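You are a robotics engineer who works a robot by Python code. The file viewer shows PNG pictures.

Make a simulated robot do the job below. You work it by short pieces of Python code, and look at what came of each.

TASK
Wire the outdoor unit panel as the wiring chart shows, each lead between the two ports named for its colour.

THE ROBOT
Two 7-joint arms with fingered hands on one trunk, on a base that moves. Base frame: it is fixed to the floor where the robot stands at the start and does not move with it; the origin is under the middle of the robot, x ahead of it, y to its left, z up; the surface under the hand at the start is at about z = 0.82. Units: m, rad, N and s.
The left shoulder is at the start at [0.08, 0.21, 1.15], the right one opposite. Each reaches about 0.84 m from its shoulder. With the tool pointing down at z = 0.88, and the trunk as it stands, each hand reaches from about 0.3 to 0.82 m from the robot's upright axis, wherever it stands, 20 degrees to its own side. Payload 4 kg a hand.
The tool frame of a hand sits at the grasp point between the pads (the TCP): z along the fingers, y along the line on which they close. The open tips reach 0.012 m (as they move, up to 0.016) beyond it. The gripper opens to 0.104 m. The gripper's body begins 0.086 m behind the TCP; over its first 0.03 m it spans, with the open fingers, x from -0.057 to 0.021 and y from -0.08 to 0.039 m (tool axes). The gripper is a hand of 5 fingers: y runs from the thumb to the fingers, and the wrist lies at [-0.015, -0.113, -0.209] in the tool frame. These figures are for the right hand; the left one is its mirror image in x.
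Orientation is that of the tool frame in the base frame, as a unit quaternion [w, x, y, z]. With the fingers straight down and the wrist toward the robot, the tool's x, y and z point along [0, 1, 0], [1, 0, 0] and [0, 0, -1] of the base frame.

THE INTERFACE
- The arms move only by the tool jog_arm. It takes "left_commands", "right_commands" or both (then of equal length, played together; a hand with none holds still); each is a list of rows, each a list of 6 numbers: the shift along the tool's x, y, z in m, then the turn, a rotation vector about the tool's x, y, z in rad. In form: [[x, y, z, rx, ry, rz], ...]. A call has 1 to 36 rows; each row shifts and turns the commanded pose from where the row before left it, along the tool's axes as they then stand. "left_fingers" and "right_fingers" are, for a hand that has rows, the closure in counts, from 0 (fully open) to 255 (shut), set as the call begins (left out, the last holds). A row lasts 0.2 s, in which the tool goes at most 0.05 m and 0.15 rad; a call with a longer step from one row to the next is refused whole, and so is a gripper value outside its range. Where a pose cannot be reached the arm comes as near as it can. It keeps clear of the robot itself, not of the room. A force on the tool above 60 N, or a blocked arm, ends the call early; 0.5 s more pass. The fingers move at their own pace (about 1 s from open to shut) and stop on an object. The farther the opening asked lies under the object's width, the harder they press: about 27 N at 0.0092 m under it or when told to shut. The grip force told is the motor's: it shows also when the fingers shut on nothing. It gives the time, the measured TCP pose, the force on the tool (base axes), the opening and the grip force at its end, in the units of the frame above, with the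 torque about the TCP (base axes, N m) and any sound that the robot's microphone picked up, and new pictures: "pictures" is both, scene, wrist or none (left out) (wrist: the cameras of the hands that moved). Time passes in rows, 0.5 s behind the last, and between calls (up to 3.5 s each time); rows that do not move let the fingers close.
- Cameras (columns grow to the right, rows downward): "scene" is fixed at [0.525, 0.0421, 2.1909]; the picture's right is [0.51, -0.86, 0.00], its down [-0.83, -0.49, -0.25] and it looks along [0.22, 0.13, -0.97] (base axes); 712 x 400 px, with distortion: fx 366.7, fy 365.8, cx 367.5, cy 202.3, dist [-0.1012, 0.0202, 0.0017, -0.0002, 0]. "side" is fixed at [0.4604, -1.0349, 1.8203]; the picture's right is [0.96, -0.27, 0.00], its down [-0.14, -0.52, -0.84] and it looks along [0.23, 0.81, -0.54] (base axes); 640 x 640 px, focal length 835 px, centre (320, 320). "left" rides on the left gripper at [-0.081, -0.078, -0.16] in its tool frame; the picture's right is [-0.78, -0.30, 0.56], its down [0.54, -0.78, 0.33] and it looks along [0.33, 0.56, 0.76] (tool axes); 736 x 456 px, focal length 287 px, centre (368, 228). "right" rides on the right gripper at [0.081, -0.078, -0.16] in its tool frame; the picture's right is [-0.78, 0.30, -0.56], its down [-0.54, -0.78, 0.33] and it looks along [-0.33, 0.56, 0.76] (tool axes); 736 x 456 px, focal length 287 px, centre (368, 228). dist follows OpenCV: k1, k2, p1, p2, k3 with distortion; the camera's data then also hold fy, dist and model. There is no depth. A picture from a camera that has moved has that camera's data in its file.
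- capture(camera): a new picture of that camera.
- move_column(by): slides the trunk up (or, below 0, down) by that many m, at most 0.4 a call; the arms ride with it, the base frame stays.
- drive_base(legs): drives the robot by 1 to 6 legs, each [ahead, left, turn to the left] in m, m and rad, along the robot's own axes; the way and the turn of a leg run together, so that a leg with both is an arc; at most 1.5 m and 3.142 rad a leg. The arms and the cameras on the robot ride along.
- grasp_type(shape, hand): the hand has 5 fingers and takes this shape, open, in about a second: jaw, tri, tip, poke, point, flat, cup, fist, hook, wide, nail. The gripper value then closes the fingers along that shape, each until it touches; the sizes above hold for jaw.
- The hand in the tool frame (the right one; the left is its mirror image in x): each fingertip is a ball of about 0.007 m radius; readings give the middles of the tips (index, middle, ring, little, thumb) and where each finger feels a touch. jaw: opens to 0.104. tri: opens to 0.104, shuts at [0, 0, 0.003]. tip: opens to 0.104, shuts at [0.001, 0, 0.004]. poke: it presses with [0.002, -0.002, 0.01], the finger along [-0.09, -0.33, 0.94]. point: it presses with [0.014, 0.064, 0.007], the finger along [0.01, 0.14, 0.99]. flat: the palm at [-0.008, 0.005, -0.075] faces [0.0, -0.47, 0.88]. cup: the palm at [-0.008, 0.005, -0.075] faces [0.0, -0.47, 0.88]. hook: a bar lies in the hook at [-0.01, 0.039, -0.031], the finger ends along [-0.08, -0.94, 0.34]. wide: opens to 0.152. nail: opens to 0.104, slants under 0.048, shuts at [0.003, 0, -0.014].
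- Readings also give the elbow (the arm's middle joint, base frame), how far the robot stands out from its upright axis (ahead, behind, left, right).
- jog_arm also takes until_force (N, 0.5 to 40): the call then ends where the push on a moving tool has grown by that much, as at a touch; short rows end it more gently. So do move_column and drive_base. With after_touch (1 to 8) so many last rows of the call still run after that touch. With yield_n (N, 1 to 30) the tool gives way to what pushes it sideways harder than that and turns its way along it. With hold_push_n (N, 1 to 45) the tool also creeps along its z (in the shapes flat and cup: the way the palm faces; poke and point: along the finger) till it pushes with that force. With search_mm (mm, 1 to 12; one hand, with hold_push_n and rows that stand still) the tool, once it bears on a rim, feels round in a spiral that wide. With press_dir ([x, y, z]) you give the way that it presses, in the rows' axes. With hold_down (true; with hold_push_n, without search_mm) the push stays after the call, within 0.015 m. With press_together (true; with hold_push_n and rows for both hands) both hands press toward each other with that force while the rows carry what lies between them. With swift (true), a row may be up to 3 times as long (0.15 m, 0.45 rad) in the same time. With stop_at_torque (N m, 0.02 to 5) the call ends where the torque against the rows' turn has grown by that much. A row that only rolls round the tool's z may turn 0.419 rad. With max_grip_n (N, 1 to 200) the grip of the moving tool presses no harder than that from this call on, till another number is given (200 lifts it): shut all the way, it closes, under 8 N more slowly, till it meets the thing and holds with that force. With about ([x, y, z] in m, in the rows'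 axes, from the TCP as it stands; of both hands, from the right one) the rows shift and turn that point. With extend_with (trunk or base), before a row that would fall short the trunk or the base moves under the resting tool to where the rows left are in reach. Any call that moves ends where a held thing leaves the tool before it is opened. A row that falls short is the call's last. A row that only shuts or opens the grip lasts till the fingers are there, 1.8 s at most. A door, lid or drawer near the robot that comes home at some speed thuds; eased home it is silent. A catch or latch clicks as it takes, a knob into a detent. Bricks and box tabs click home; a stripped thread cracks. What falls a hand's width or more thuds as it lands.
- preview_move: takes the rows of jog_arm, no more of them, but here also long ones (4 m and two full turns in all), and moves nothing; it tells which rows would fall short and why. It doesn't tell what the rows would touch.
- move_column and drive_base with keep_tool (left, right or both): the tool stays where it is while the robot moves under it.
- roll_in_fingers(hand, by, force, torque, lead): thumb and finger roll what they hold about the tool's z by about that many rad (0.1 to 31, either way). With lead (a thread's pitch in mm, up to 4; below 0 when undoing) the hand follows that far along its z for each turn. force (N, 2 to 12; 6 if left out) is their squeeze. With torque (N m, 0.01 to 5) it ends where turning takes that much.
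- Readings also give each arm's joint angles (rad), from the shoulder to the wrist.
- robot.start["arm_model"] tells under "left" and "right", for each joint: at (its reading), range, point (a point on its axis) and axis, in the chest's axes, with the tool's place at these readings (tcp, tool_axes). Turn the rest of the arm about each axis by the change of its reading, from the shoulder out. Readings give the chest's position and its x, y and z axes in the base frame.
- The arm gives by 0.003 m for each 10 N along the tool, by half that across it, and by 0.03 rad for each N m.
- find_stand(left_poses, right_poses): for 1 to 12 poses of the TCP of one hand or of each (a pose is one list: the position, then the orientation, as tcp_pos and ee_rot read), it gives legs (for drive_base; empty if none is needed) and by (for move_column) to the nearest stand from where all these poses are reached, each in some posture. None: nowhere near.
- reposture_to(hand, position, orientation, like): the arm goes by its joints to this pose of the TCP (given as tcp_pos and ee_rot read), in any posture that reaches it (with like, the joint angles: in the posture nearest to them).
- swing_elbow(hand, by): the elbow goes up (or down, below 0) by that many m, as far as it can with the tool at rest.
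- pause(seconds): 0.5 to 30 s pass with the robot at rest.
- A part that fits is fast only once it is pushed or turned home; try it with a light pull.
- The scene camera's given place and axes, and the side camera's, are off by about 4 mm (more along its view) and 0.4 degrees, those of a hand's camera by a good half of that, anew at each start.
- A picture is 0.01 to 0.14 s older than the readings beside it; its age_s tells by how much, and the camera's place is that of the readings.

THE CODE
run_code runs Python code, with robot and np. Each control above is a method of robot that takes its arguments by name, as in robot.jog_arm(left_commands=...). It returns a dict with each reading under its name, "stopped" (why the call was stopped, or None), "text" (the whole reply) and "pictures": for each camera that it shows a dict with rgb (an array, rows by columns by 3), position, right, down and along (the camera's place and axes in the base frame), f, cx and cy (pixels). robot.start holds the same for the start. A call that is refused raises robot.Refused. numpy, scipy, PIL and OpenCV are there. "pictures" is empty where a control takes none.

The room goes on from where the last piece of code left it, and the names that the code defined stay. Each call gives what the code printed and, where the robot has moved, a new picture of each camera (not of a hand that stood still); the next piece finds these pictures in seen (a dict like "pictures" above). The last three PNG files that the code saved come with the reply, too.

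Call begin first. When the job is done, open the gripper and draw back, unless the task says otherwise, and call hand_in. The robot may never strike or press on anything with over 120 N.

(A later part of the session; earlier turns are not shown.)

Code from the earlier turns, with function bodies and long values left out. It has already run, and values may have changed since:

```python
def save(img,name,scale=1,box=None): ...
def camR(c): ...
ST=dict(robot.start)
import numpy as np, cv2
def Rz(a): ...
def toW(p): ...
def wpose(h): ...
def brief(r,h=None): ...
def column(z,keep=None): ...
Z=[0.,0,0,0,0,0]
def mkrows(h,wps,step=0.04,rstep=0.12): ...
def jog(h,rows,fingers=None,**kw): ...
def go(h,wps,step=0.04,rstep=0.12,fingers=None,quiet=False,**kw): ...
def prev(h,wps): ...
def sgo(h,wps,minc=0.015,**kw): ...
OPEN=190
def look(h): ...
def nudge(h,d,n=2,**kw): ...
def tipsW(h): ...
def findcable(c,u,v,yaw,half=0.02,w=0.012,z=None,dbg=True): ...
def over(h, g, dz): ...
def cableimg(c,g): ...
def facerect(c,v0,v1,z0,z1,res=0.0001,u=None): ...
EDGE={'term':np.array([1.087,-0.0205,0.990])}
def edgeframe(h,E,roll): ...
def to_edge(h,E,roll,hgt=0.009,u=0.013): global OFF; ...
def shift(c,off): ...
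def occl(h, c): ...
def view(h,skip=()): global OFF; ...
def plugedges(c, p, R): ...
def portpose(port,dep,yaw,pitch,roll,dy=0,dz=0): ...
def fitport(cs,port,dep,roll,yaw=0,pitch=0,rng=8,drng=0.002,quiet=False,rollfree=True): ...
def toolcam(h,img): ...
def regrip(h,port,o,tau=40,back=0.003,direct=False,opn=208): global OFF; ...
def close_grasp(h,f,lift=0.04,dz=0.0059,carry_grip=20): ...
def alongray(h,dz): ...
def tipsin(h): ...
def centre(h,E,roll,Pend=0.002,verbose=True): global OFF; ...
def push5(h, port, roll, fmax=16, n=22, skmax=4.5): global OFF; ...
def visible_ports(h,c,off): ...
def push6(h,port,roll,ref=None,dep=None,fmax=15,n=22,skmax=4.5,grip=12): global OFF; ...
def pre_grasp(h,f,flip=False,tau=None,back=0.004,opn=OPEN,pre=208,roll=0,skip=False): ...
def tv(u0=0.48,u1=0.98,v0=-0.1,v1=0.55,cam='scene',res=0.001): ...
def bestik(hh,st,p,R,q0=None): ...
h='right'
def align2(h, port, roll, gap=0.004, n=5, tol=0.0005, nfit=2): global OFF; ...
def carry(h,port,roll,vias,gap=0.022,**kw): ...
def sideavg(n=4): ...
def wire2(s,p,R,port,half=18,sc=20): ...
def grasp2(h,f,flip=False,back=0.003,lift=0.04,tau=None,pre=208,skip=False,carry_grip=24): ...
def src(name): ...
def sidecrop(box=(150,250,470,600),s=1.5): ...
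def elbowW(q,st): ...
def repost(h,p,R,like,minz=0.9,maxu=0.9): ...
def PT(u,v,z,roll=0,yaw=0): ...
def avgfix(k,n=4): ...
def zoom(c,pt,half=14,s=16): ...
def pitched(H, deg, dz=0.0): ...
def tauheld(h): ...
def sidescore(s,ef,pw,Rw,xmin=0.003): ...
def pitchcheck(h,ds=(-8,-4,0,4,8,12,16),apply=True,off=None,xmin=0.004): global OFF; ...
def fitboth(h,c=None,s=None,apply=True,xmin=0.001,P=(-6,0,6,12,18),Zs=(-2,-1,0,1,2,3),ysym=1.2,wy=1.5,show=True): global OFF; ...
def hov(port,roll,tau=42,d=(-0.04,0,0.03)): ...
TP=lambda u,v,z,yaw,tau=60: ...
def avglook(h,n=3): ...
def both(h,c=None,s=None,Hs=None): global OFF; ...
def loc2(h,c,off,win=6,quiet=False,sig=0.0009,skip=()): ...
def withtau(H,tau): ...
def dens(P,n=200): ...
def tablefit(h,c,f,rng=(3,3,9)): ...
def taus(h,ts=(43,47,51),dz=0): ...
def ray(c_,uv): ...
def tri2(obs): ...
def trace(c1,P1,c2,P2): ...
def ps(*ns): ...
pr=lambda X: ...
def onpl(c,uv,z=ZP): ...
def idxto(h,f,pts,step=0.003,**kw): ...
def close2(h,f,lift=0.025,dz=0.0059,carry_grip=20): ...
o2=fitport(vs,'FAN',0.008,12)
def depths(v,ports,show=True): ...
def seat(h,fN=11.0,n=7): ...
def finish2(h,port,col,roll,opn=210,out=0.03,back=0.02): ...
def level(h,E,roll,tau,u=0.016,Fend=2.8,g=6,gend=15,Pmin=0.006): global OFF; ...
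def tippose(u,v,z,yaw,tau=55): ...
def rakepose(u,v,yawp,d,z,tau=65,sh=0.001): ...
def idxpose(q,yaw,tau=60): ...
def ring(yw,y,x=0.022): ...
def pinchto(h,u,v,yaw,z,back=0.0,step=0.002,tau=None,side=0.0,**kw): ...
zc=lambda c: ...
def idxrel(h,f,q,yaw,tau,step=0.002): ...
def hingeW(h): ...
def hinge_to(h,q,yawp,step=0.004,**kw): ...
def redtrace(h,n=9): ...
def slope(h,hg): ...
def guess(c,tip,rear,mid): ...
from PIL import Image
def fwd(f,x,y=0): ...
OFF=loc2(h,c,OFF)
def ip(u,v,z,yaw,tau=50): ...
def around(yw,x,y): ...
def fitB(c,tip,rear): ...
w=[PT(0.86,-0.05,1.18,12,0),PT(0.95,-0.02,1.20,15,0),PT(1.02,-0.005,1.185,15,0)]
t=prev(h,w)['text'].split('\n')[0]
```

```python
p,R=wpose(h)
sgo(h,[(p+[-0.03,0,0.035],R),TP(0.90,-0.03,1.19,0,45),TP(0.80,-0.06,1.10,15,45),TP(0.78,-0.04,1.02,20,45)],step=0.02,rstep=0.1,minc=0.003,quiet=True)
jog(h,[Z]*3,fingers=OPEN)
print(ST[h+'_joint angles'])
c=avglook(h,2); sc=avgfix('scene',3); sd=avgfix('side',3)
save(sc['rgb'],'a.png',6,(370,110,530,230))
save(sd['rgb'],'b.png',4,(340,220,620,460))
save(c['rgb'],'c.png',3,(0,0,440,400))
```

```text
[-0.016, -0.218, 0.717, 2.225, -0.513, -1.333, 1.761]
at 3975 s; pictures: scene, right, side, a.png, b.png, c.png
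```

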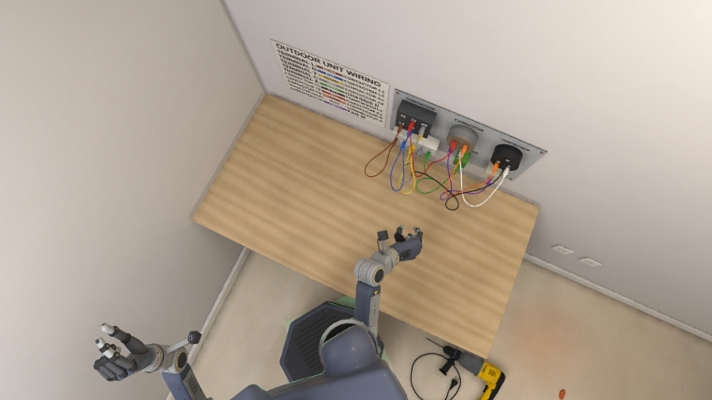

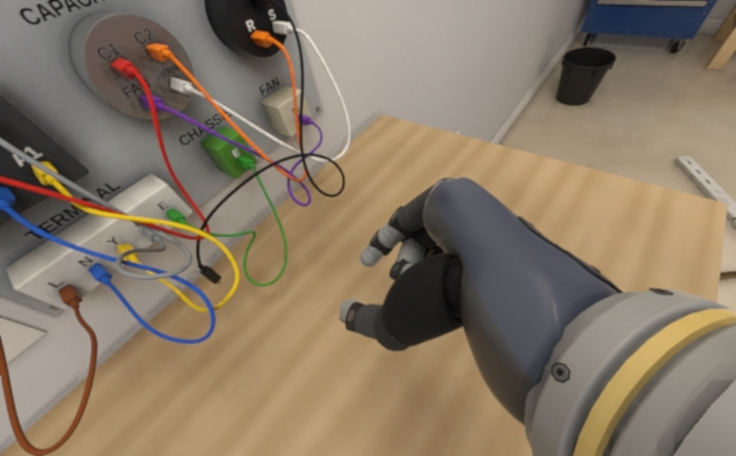

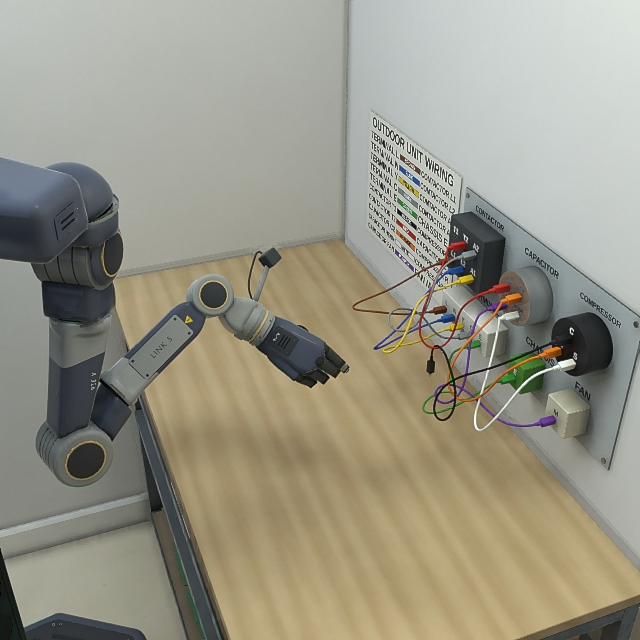

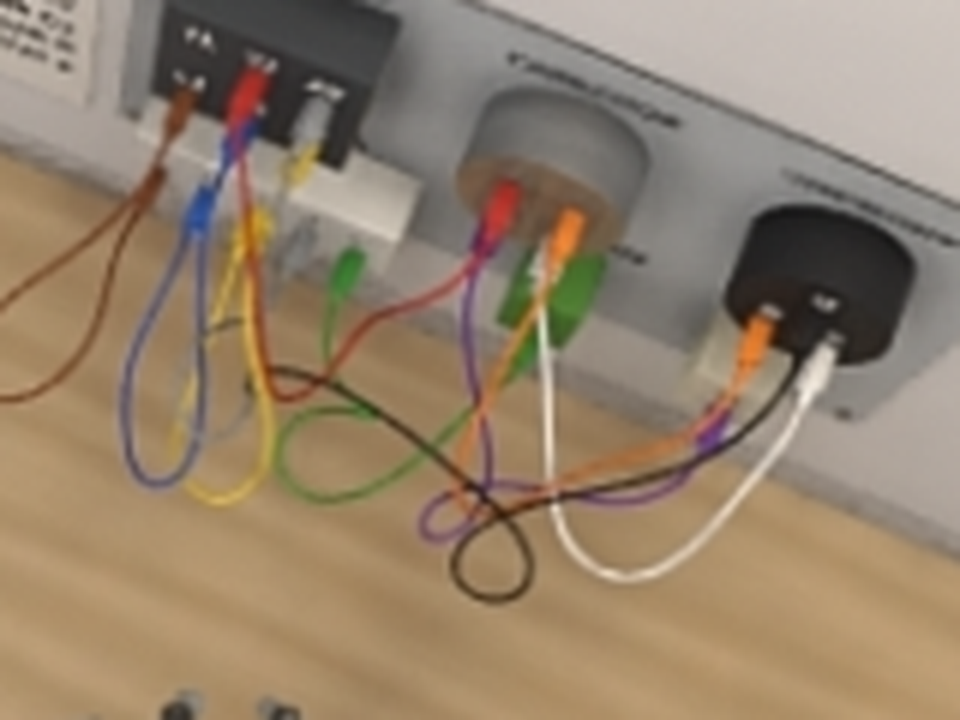

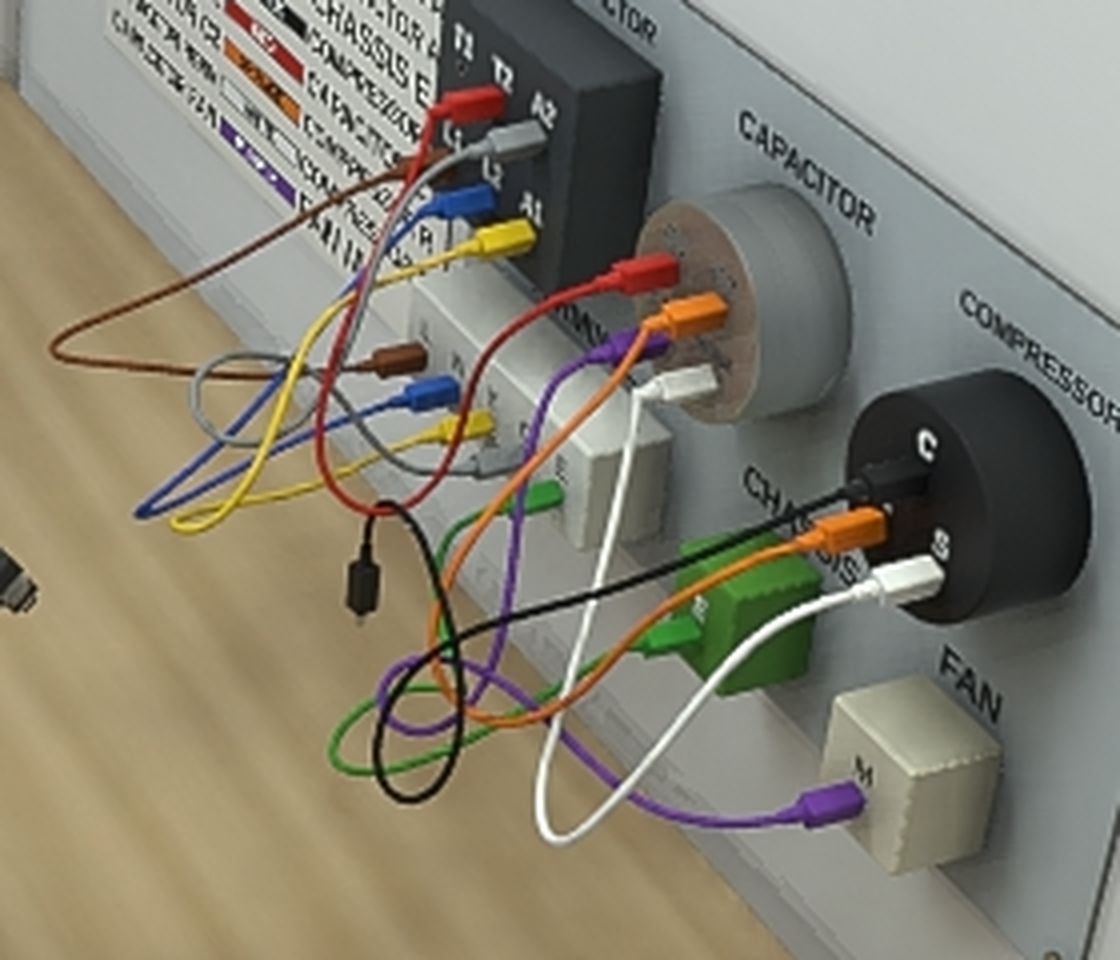

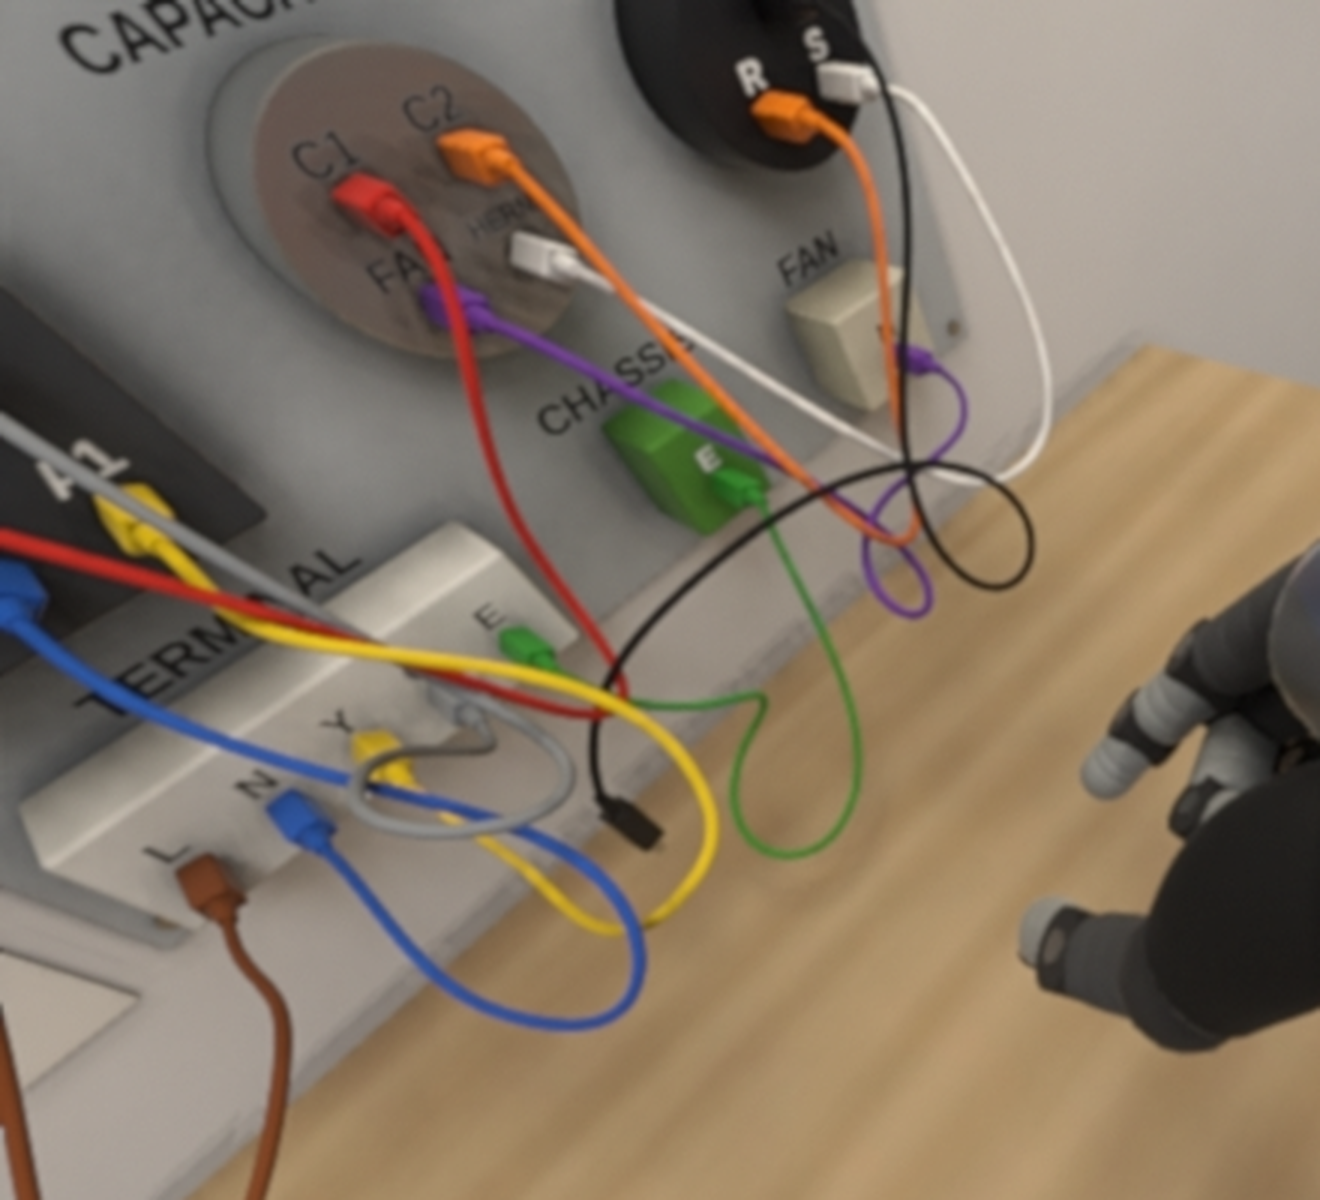

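```python
def rayW(cam,uv):
    Rc=camR(cam); d=Rc.T@np.array([(uv[0]-cam['cx'])/cam['f'],(uv[1]-cam['cy'])/cam['f'],1]); return np.array(cam['position']),d/np.linalg.norm(d)
def dens(P,n=12):
    P=np.array(P,float); return np.vstack([np.linspace(P[i],P[i+1],n,endpoint=False) for i in range(len(P)-1)]+[P[-1:]])
def tri2(r1,r2):
    (o1,d1),(o2,d2)=r1,r2; t=np.linalg.lstsq(np.c_[d1,-d2],o2-o1,rcond=None)[0]; a=o1+t[0]*d1; b=o2+t[1]*d2; return (a+b)/2,np.linalg.norm(a-b)
def match(c1,P1,c2,P2):
    R1=[rayW(c1,u) for u in dens(P1,4)]; R2=[rayW(c2,u) for u in dens(P2,12)]
    D=np.array([[tri2(a,b)[1] for b in R2] for a in R1]); C=D.copy(); 
    for i in range(1,len(R1)): C[i]=D[i]+np.minimum.accumulate(C[i-1])
    j=int(np.argmin(C[-1])); out=[]
    for i in range(len(R1)-1,-1,-1):
        j=int(np.argmin(C[i][:j+1])); X,e=tri2(R1[i],R2[j]); out.append(np.r_[X,e])
    return np.array(out[::-1])
Ps=np.array([(850,490),(720,550),(590,595),(470,630),(420,665),(385,715),(380,770),(410,800),(450,760),(460,700),(455,640),(440,570),(415,520),(388,505),(372,520),(366,550),(363,585),(360,622)])/4+[340,220]
Pc=np.array([(860,45),(870,60),(900,150),(905,300),(903,430),(915,490),(945,560),(995,587),(1030,550),(1010,490),(950,465),(900,465),(820,490),(720,560),(640,640),(605,700),(594,750),(603,800),(632,822),(665,850)])/3
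print(sd['position'],c['position'])
X=match(sd,Ps-0.4,c,Pc-0.33); print(X[::4].round(3))
Pr=np.array([(440,110),(400,220),(340,330),(320,420),(335,490),(375,512),(420,495),(455,440),(475,370),(540,310),(610,280)])/4+[340,220]
Prc=np.array([(0,538),(200,595),(400,660),(520,705),(590,715),(625,700),(600,640),(520,520),(475,390),(440,270),(400,210)])/3
XR=match(sd,Pr-0.4,c,Prc-0.33); print(XR[::4].round(3))
```

```text
[ 0.3573 -1.0802  1.8196] [0.7005 0.0185 1.1948]
[[ 1.049 -0.241  1.109  0.021]
 [ 1.011 -0.222  1.091  0.001]
 [ 0.98  -0.187  1.055  0.001]
 [ 0.956 -0.141  1.012  0.001]
 [ 0.942 -0.128  0.989  0.001]
 [ 0.93  -0.125  0.965  0.   ]
 [ 0.915 -0.15   0.958  0.   ]
 [ 0.925 -0.16   0.947  0.001]
 [ 0.936 -0.168  0.97   0.   ]
 [ 0.947 -0.154  0.988  0.001]
 [ 0.956 -0.131  1.001  0.001]
 [ 0.973 -0.087  1.002  0.   ]
 [ 0.996 -0.025  0.982  0.   ]
 [ 0.983 -0.023  0.992  0.   ]
 [ 0.996  0.012  0.958  0.   ]
 [ 1.001  0.023  0.933  0.001]
 [ 1.001  0.023  0.913  0.   ]
 [ 1.001  0.023  0.892  0.   ]]
[[ 1.052  0.077  1.104  0.036]
 [ 1.026  0.061  1.082  0.   ]
 [ 0.985  0.035  1.048  0.001]
 [ 0.97   0.019  1.013  0.001]
 [ 0.969 -0.     0.989  0.   ]
 [ 0.989 -0.002  0.973  0.   ]
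 [ 1.003 -0.016  0.988  0.   ]
 [ 1.014 -0.022  1.018  0.   ]
 [ 1.013 -0.035  1.062  0.001]
 [ 1.029 -0.055  1.099  0.   ]
 [ 1.056 -0.063  1.112  0.001]]
at 3975 s; pictures: none, as the robot has not moved
```

```python
for uv in [(470,480),(400,425),(365,403),(330,385),(280,370)]:
    print(onpl(sc,(370+uv[0]/6-0.4,110+uv[1]/6-0.4),z=0.995).round(3))
print(X[40:54].round(3))
def AR(a,yaw=0,roll=0):
    a=np.radians(a); return Rz(np.radians(yaw))@np.c_[[0,1,0],[np.sin(a),0,np.cos(a)],[np.cos(a),0,-np.sin(a)]]@Rz(np.radians(roll))
Xp=np.array([0.984,-0.05,0.994]); Rp=AR(32)
w=[(np.array([0.82,-0.05,1.06]),Rp),(Xp-Rp[:,2]*0.06,Rp)]
print(prev(h,w+[(Xp,Rp),(Xp+[-0.02,0,0.12],Rp),(np.array([0.8,-0.06,1.1]),Rp)])['text'].split('\n')[0])
```

```text
[ 0.967 -0.11   0.995]
[ 0.981 -0.062  0.995]
[ 0.985 -0.038  0.995]
[ 0.987 -0.016  0.995]
[0.983 0.013 0.995]
[[ 0.956 -0.131  1.001  0.001]
 [ 0.958 -0.123  1.003  0.   ]
 [ 0.962 -0.114  1.005  0.   ]
 [ 0.965 -0.104  1.006  0.001]
 [ 0.973 -0.087  1.002  0.   ]
 [ 0.976 -0.076  1.001  0.   ]
 [ 0.979 -0.066  1.     0.   ]
 [ 0.985 -0.05   0.994  0.   ]
 [ 0.996 -0.025  0.982  0.   ]
 [ 0.993 -0.025  0.985  0.   ]
 [ 0.989 -0.024  0.987  0.   ]
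 [ 0.986 -0.024  0.989  0.   ]
 [ 0.983 -0.023  0.992  0.   ]
 [ 0.991 -0.006  0.977  0.   ]]
every row is in reach
at 3975 s; pictures: scene, side
```

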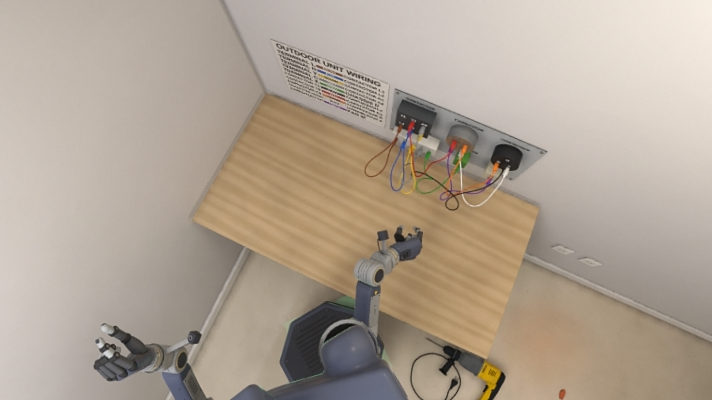

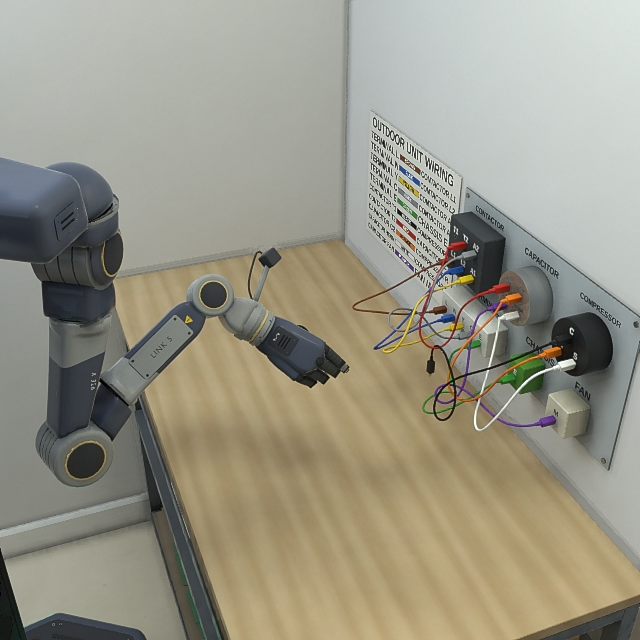

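```python
sgo(h,w[:1],step=0.02,rstep=0.1,minc=0.005,quiet=True,fingers=OPEN)
print(ST[h+'_joint angles'],toW(ST[h+'_elbow']).round(2))
sgo(h,w[1:],step=0.012,rstep=0.1,minc=0.005,quiet=True)
print(ST[h+'_joint angles'],toW(ST[h+'_elbow']).round(2))
c=avglook(h,2); sd=avgfix('side',3)
def proj(cam,X):
    q=(np.atleast_2d(X)-cam['position'])@camR(cam).T; return q[:,:2]/q[:,2:]*cam['f']+[cam['cx'],cam['cy']]
def mark(cam,pts,box,s):
    im=np.array(Image.fromarray(cam['rgb'].astype(np.uint8)).crop(box).resize(((box[2]-box[0])*s,(box[3]-box[1])*s),Image.LANCZOS))
    for u in proj(cam,pts): cv2.circle(im,tuple(int(x) for x in (u-box[:2]+0.5)*s),3,(0,255,255),1)
    return im
save(mark(c,np.vstack([X[36:60:2,:3],Xp]),(220,130,480,380),4),'a.png'); save(mark(sd,np.vstack([X[36:60:2,:3],Xp]),(340,260,560,440),4),'b.png')
```

```text
[-0.175, -0.703, 0.836, 2.039, -1.368, -0.429, 1.866] [ 0.31 -0.2   1.07]
[-0.756, -0.44, 1.477, 1.623, -1.461, -0.264, 1.885] [ 0.41 -0.15  1.02]
at 3982 s; pictures: scene, right, side, a.png, b.png
```

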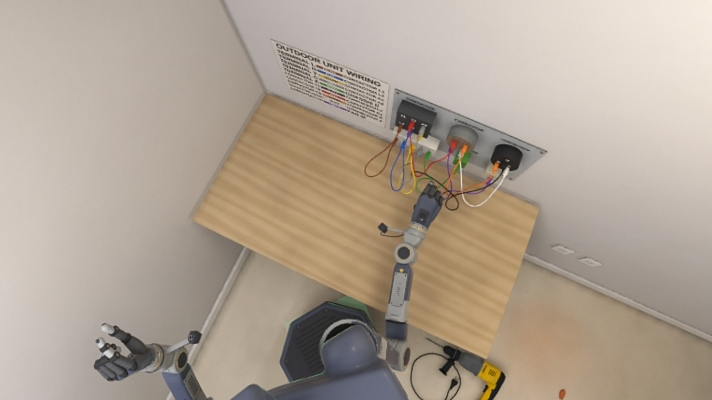

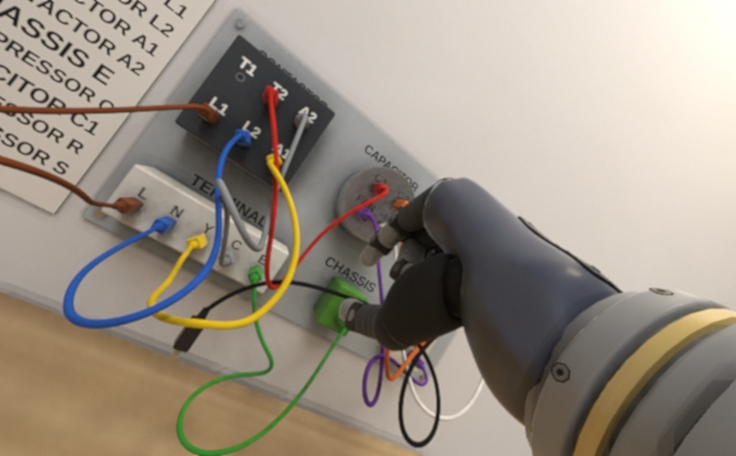

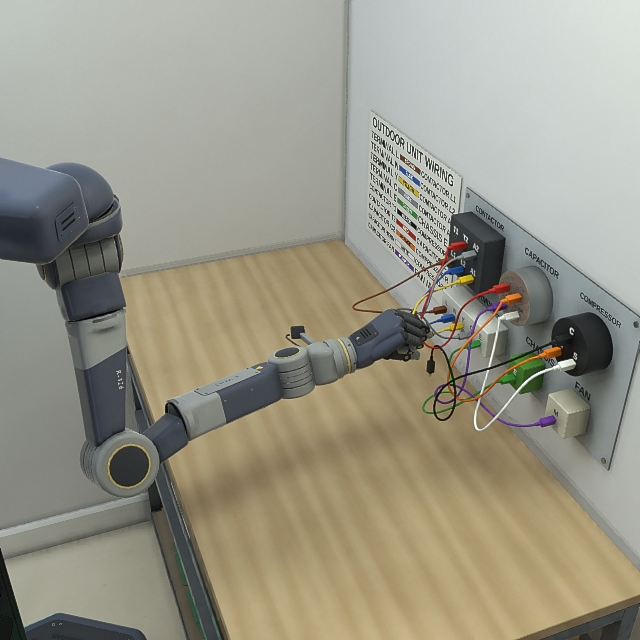

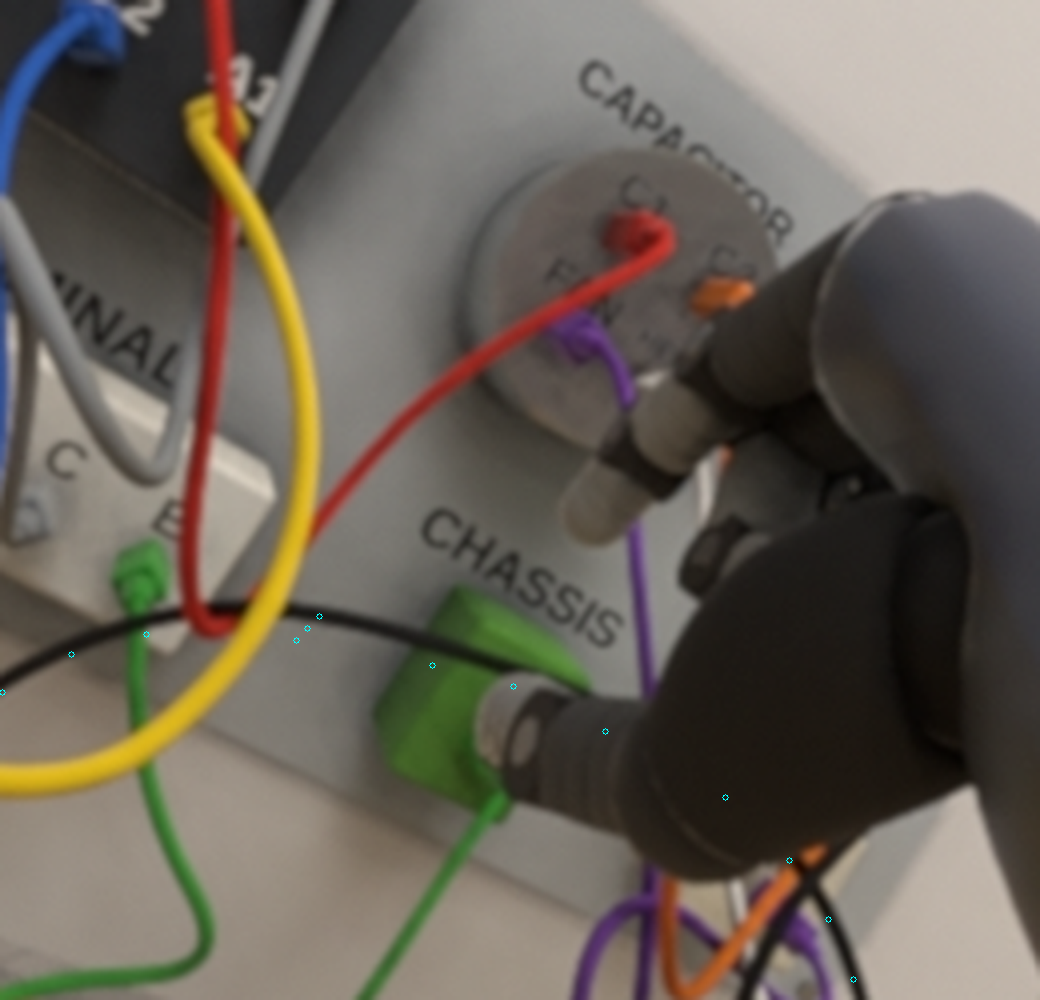

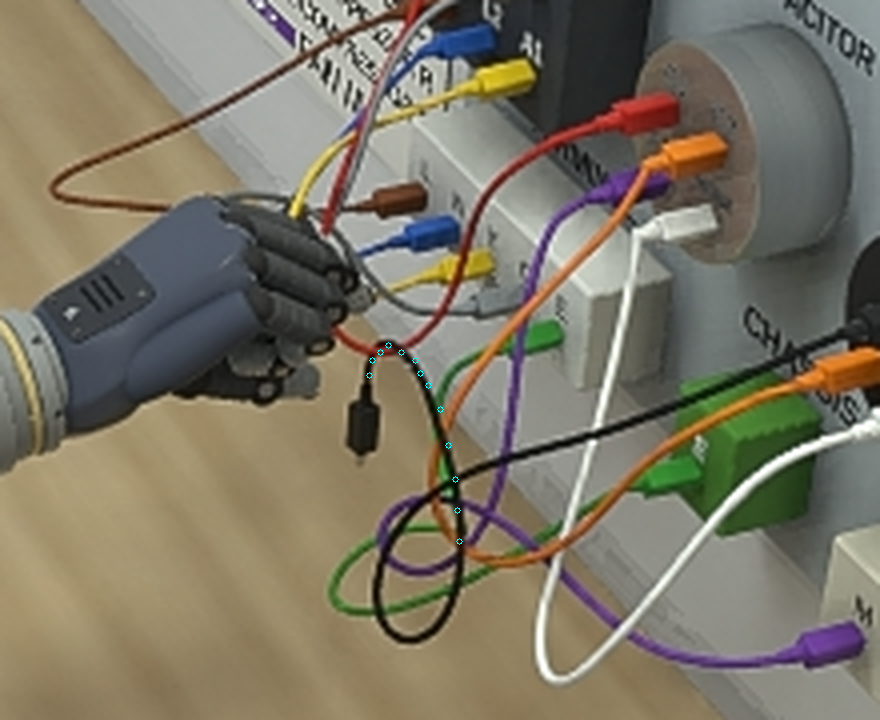

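```python
o2=loc2(h,c,OFF,win=10); print(o2,OFF)
s2=dict(sd); s2['position']=np.array(sd['position'])+o2
Ps=np.array([(450,445),(441,410),(428,378),(412,355),(392,343),(375,350),(367,375),(364,398)])/4+[340,260]
Pc=np.array([(580,695),(500,664),(430,641),(350,618),(290,607),(230,606),(160,616),(80,645),(0,685)])/4+[220,130]
Y=match(c,Pc-0.38,s2,Ps-0.38); print(Y[::2].round(4))
```

```text
Traceback (most recent call last):
  File "code434", line 1, in <module>
    o2=loc2(h,c,OFF,win=10); print(o2,OFF)
ValueError: The truth value of an array with more than one element is ambiguous. Use a.any() or a.all()
at 3982 s; pictures: none, as the robot has not moved
```

```python
import types
mine=['proj','mark','match','dens','tri2','rayW','AR','ip','around','fwd','fitB','X','Y','XR','Ps','Pc','Pr','Prc','TI','hinge','w','a','d','e','g','s','sc','sd','Xp','Rp','RA','RB','HA','vias','path','zz','s0','yaw','im','out','yw','uv','n','f']
import dis
def gnames(co):
    S={i.argval for i in dis.get_instructions(co) if i.opname=='LOAD_GLOBAL'}
    for k in co.co_consts:
        if isinstance(k,types.CodeType): S|=gnames(k)
    return S
for m in mine:
    u=[k for k,v in list(globals().items()) if isinstance(v,types.FunctionType) and k not in mine and k!='gnames' and m in gnames(v.__code__)]
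    if u: print(m,u)
ps('proj')
```

```text
proj ['rect', 'wallrect', 'res', 'crop', 'hulls', 'overlay', 'fitplug', 'handmask', 'detect', 'locate', 'fitfix', 'fit2', 'visible_ports', 'detect2', 'silsamples', 'fit3', 'wire', 'findcable', 'facerect', 'plugedges', 'sidescore', '_loc2', 'trace']
dens ['trace']
tri2 ['trace']
s ['pr']
proj: no source
at 3982 s; pictures: none, as the robot has not moved
```

```python
dis.dis(ps)
for n in ['wire','visible_ports','fit3','plugedges','silsamples','facerect','detect2','hulls','handmask','camR','crop','rect']:
    ps(n)
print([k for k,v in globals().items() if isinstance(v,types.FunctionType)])
```

```text
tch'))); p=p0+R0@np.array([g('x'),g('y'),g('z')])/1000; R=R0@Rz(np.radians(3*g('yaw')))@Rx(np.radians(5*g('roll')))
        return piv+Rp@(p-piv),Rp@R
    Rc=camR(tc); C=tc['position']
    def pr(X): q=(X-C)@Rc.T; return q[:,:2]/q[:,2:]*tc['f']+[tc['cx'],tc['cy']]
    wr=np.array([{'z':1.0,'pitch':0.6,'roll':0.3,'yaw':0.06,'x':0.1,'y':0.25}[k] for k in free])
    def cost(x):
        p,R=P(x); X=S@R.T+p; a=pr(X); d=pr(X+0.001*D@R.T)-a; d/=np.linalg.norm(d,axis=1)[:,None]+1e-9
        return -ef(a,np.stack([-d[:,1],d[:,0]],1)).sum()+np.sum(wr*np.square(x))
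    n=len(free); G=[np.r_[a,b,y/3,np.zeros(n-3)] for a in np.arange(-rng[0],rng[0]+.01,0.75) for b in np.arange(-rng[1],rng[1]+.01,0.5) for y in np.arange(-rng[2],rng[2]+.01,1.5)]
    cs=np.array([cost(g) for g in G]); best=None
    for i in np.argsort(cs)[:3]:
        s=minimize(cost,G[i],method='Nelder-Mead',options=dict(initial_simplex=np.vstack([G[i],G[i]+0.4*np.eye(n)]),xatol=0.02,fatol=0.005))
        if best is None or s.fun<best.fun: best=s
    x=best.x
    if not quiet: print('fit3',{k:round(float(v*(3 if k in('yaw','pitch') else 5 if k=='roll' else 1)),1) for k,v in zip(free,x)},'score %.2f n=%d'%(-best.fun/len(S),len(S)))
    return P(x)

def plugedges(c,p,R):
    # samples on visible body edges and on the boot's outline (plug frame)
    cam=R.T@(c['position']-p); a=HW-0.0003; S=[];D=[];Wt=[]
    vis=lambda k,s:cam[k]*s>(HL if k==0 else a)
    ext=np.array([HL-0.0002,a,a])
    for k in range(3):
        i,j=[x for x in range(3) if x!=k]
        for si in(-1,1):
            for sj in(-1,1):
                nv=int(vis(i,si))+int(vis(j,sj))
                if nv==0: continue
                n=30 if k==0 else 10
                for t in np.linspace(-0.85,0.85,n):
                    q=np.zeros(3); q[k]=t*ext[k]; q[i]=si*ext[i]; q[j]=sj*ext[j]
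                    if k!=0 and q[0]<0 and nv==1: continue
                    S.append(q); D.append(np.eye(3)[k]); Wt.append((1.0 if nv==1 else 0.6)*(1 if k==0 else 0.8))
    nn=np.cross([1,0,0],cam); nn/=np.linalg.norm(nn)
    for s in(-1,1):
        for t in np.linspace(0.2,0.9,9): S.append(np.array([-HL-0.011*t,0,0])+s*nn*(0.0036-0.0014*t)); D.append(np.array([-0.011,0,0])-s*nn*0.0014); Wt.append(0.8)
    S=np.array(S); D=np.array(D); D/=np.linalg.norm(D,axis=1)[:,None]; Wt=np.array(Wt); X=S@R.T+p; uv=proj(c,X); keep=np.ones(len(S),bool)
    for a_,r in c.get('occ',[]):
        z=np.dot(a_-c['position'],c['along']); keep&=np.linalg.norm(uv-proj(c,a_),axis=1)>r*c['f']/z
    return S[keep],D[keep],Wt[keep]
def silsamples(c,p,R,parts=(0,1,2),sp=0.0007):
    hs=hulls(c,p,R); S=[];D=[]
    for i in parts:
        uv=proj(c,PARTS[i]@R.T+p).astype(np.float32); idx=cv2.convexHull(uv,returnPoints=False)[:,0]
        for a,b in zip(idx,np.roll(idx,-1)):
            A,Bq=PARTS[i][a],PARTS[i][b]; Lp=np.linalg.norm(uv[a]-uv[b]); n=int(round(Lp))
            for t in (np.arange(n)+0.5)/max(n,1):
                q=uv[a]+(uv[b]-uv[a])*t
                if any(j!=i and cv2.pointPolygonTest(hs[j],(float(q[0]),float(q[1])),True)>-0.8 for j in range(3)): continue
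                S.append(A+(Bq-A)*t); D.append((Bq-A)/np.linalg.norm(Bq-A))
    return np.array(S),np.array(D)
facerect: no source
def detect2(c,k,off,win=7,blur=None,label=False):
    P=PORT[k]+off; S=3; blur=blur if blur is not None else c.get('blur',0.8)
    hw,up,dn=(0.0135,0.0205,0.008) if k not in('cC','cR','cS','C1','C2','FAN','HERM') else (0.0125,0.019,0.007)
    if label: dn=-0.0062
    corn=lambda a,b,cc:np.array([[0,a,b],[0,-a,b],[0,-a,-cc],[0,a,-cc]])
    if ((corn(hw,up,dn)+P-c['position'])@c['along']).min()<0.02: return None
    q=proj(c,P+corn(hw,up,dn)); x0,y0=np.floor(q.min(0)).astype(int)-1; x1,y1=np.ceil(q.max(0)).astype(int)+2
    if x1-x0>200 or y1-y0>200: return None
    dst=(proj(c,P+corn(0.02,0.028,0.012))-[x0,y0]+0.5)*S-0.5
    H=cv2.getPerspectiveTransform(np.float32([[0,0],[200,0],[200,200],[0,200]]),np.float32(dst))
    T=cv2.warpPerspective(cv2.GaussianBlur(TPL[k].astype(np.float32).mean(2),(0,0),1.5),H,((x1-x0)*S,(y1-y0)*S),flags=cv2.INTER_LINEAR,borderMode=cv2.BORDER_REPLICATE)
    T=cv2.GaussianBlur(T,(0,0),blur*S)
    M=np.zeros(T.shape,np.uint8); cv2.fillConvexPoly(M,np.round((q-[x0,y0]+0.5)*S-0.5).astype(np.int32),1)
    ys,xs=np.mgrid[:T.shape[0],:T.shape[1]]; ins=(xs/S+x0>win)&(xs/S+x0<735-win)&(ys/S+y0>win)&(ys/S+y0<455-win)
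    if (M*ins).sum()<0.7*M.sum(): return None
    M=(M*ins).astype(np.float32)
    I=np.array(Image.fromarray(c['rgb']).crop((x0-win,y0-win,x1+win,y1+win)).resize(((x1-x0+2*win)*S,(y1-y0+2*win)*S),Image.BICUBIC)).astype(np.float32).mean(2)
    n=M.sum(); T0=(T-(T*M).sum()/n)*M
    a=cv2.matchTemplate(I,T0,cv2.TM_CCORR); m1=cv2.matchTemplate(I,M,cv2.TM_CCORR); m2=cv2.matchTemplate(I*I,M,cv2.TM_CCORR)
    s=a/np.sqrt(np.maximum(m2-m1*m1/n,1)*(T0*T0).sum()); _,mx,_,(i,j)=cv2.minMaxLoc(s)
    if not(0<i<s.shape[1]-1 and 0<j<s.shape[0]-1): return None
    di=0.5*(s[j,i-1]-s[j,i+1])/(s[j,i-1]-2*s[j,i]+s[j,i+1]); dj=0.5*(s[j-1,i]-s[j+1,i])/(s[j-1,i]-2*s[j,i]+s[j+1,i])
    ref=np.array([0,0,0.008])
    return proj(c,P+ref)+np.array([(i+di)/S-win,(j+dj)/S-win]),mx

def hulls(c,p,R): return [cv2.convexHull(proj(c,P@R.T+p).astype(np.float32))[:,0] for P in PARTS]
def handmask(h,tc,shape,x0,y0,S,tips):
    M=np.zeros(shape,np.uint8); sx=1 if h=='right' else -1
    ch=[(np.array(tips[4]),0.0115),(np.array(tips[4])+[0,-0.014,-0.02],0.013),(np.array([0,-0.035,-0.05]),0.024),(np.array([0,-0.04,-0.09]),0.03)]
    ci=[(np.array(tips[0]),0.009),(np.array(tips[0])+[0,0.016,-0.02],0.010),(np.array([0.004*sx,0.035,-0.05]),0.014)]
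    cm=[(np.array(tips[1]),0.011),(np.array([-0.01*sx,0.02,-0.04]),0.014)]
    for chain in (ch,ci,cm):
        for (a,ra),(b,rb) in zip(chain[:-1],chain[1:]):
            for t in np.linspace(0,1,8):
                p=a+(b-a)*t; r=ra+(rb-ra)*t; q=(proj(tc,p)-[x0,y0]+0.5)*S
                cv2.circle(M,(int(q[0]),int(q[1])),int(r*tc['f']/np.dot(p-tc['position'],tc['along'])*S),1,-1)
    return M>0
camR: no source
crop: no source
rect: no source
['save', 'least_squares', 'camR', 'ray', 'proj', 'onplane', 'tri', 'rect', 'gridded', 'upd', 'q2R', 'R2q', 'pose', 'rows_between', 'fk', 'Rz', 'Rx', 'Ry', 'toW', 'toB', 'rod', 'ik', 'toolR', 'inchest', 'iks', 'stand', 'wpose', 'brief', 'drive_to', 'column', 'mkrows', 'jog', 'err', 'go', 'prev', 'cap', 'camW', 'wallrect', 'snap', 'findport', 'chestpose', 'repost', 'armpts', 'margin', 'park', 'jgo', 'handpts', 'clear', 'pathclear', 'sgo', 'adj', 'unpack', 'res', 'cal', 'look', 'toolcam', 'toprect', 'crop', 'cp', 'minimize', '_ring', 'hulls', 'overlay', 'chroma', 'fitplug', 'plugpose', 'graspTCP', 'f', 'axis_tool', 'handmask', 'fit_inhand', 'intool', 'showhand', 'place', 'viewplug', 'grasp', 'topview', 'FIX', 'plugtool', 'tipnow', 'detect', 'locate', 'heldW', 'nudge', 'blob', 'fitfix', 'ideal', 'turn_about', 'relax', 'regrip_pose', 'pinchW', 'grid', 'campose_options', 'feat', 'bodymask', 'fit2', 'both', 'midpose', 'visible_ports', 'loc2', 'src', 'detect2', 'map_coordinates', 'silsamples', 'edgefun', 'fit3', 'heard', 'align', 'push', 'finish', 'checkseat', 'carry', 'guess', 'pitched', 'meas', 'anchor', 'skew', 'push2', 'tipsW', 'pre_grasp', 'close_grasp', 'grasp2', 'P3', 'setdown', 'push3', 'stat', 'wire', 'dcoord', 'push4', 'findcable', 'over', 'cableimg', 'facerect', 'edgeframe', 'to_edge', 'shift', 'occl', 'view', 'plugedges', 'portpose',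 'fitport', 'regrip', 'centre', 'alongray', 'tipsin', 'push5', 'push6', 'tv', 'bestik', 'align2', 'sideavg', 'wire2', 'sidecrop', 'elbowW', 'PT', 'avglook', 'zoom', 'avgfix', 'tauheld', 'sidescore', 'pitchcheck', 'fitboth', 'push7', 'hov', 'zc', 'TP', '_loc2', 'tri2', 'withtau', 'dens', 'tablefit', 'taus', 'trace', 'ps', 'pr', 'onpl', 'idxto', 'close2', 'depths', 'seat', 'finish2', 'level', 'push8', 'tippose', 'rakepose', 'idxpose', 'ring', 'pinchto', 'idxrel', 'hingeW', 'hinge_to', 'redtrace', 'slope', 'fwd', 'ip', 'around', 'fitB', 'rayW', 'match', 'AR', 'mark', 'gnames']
at 3982 s; pictures: none, as the robot has not moved
```

```python
def proj(cam,X):
    q=(np.asarray(X,float)-np.asarray(cam['position']))@camR(cam).T; x=q[...,0]/q[...,2]; y=q[...,1]/q[...,2]
    D=cam.get('dist')
    if D is not None and np.any(D):
        k1,k2,p1,p2,k3=D; r2=x*x+y*y; k=1+k1*r2+k2*r2**2+k3*r2**3
        x,y=x*k+2*p1*x*y+p2*(r2+2*x*x),y*k+p1*(r2+2*y*y)+2*p2*x*y
    return np.stack([x*cam['f']+cam['cx'],y*cam.get('fy',cam['f'])+cam['cy']],-1)
print(list(c.keys()),list(sd.keys()),list(sc.keys()))
print(proj(sc,onpl(sc,(356,217))),proj(c,onpl(c,(100,400))),proj(sd,onpl(sd,(100,400))))
o2=loc2(h,c,OFF,win=10); print(o2,OFF)
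s2=dict(sd); s2['position']=np.array(sd['position'])+o2
Ps=np.array([(450,445),(441,410),(428,378),(412,355),(392,343),(375,350),(367,375),(364,398)])/4+[340,260]
Pc=np.array([(580,695),(500,664),(430,641),(350,618),(290,607),(230,606),(160,616),(80,645),(0,685)])/4+[220,130]
Y=match(c,Pc-0.38,s2,Ps-0.38); print(Y[::2].round(4))
```

```text
['position', 'right', 'down', 'along', 'f', 'cx', 'cy', 'rgb', 'pose', 'tipsT', 'occ'] ['position', 'right', 'down', 'along', 'f', 'cx', 'cy', 'age_s', 'rgb'] ['position', 'right', 'down', 'along', 'f', 'cx', 'cy', 'fy', 'dist', 'model', 'age_s', 'rgb']
[356.0011 216.9639] [100. 400.] [100. 400.]
NO PORTS []
[-0.0026 -0.0014  0.0014] [-0.0013 -0.0013  0.0014]
[[ 0.9727 -0.0772  1.006   0.0002]
 [ 0.9758 -0.069   1.0041  0.0001]
 [ 0.9781 -0.0604  1.0023  0.0001]
 [ 0.9802 -0.0533  1.0003  0.0001]
 [ 0.9823 -0.0461  0.9983  0.0003]
 [ 0.9841 -0.038   0.9961  0.0001]
 [ 0.9832 -0.0292  0.9943  0.    ]
 [ 0.9839 -0.0235  0.9922  0.0001]
 [ 0.9861 -0.0184  0.9894  0.0009]
 [ 0.9888 -0.0138  0.9859  0.001 ]
 [ 0.9915 -0.0092  0.9824  0.0011]
 [ 0.9946 -0.0041  0.9778  0.0002]
 [ 0.9962  0.0011  0.9733  0.0002]
 [ 0.993   0.0065  0.9679  0.    ]
 [ 0.9946  0.0113  0.9615  0.0005]
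 [ 0.996   0.0154  0.954   0.0004]
 [ 0.9973  0.0194  0.9465  0.0003]]
at 3982 s; pictures: none, as the robot has not moved
```

```python
Xp=np.array([0.9812,-0.05,0.9994])
p=Xp-Rp@[0.0005,-0.0005,0.0030]
r=jog(h,mkrows(h,[(p-Rp[:,2]*0.03,Rp),(p,Rp)],0.006),until_force=3); print(r['stopped'])
go(h,[(p,Rp)],step=0.004,quiet=True,fingers=215); jog(h,[Z]*2)
c=avglook(h,2); sd=avgfix('side',3); T=tipsW(h); print(T[[0,4]].round(4),T[[0,4]].mean(0)-Xp)
save(mark(c,np.vstack([Y[:16:2,:3],Xp,T[[0,4]].mean(0)]),(280,210,440,360),6),'a.png'); save(mark(sd,np.vstack([Xp,T[[0,4]]]),(380,300,520,420),6),'b.png')
```

```text
None
[[ 0.9902 -0.0507  1.0112]
 [ 0.9731 -0.0508  0.9845]] [ 0.0005 -0.0008 -0.0015]
at 3987 s; pictures: scene, right, side, a.png, b.png
```

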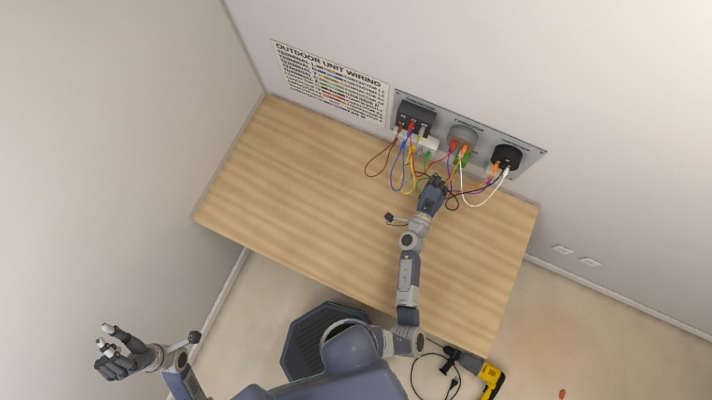

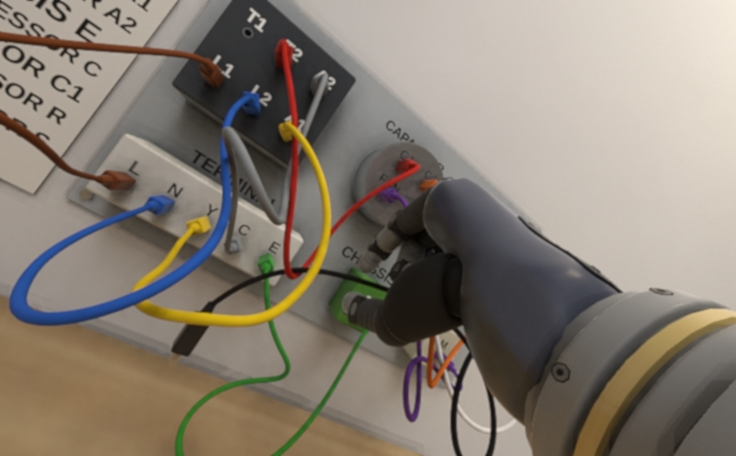

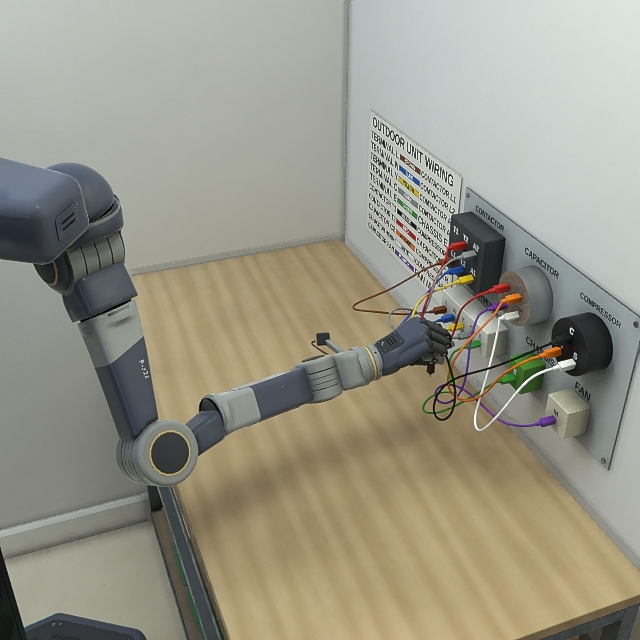

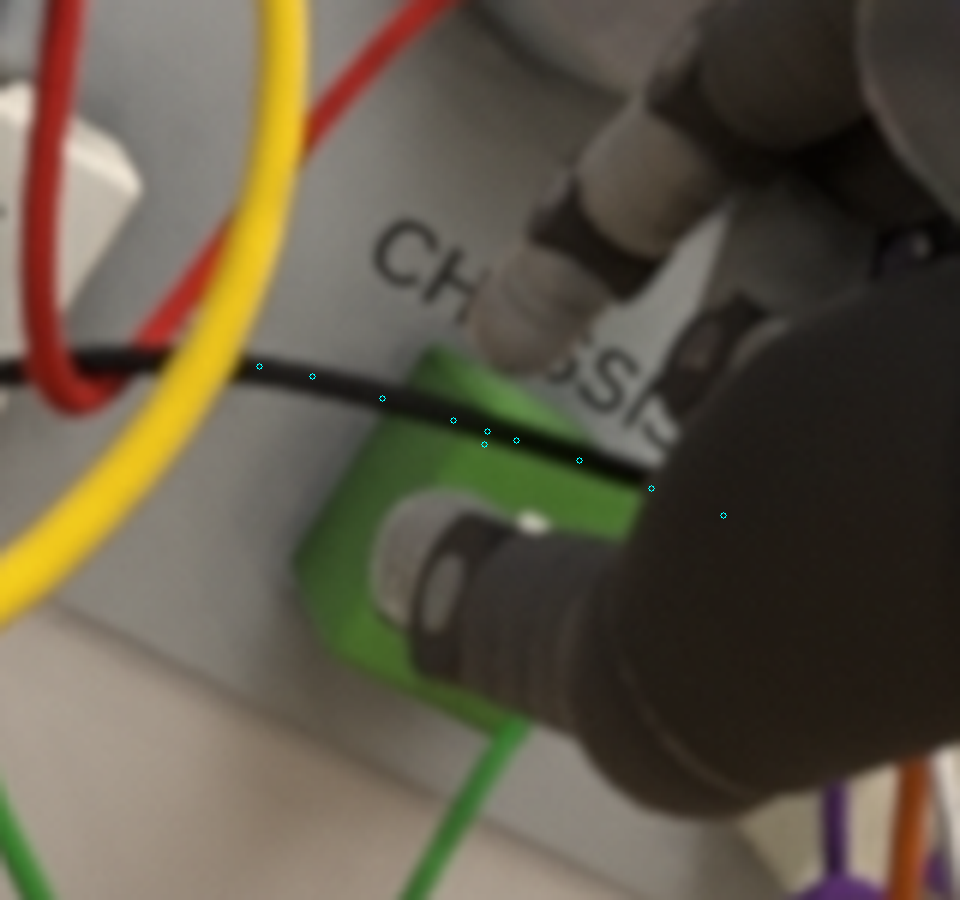

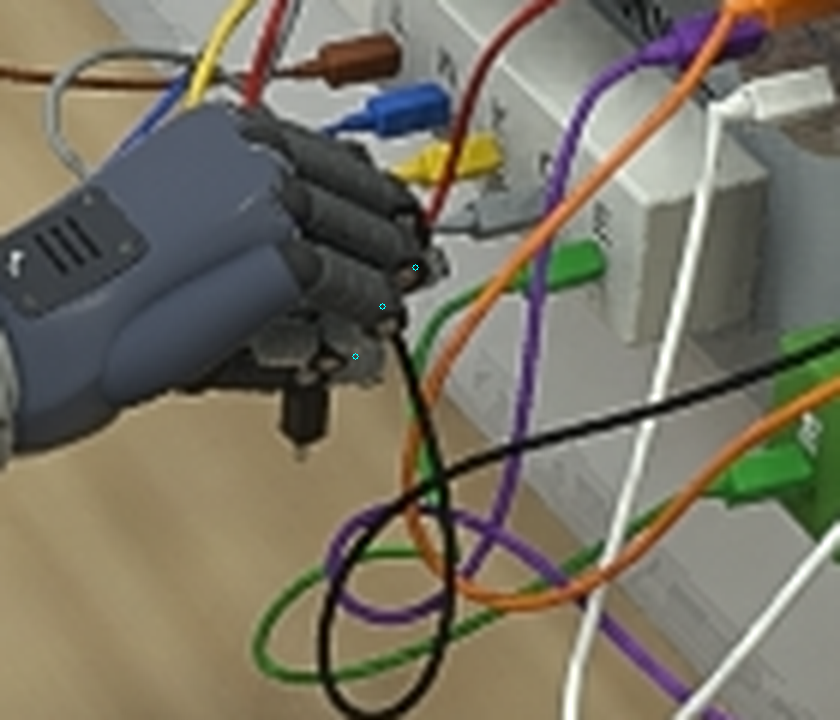

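```python
nudge(h,Rp@[0,0.001,0.0005],2)
r=jog(h,[Z]*5,fingers=255,max_grip_n=10); print(brief(r) if False else r['text'][:400])
p,R=wpose(h)
r=jog(h,mkrows(h,[(p+[-0.008,-0.008,0.05],R)],0.005),until_force=2.5); print(r['stopped'])
c=look(h); sd=avgfix('side',2)
save(c['rgb'],'a.png',4,(150,190,450,440)); save(sd['rgb'],'b.png',4,(340,240,580,440))
```

```text
clock: 3990.4
left_tcp_pos: [0.1898, 0.4564, 1.4529]
left_ee_rot: [0.226, 0.103, 0.393, 0.885]
left_wrist_force: [-0.4, -0.2, 0.5]
left_mean force: [0.16, -0.09, -0.05]
left_torque: [-0.01, 0.04, 0.0]
left_gripper_width: 0.0216
left_gripper_force: 0.2
left_shape: tip
left_fingertips: [[-0.0004, 0.0202, 0.0052], [0.0084, -0.0029, -0.0465], [0.0248, -0.0072, -0.0549], [0.0364, -0.0081, -0.0632], [0.
None
at 3994 s; pictures: scene, right, side, a.png, b.png
```

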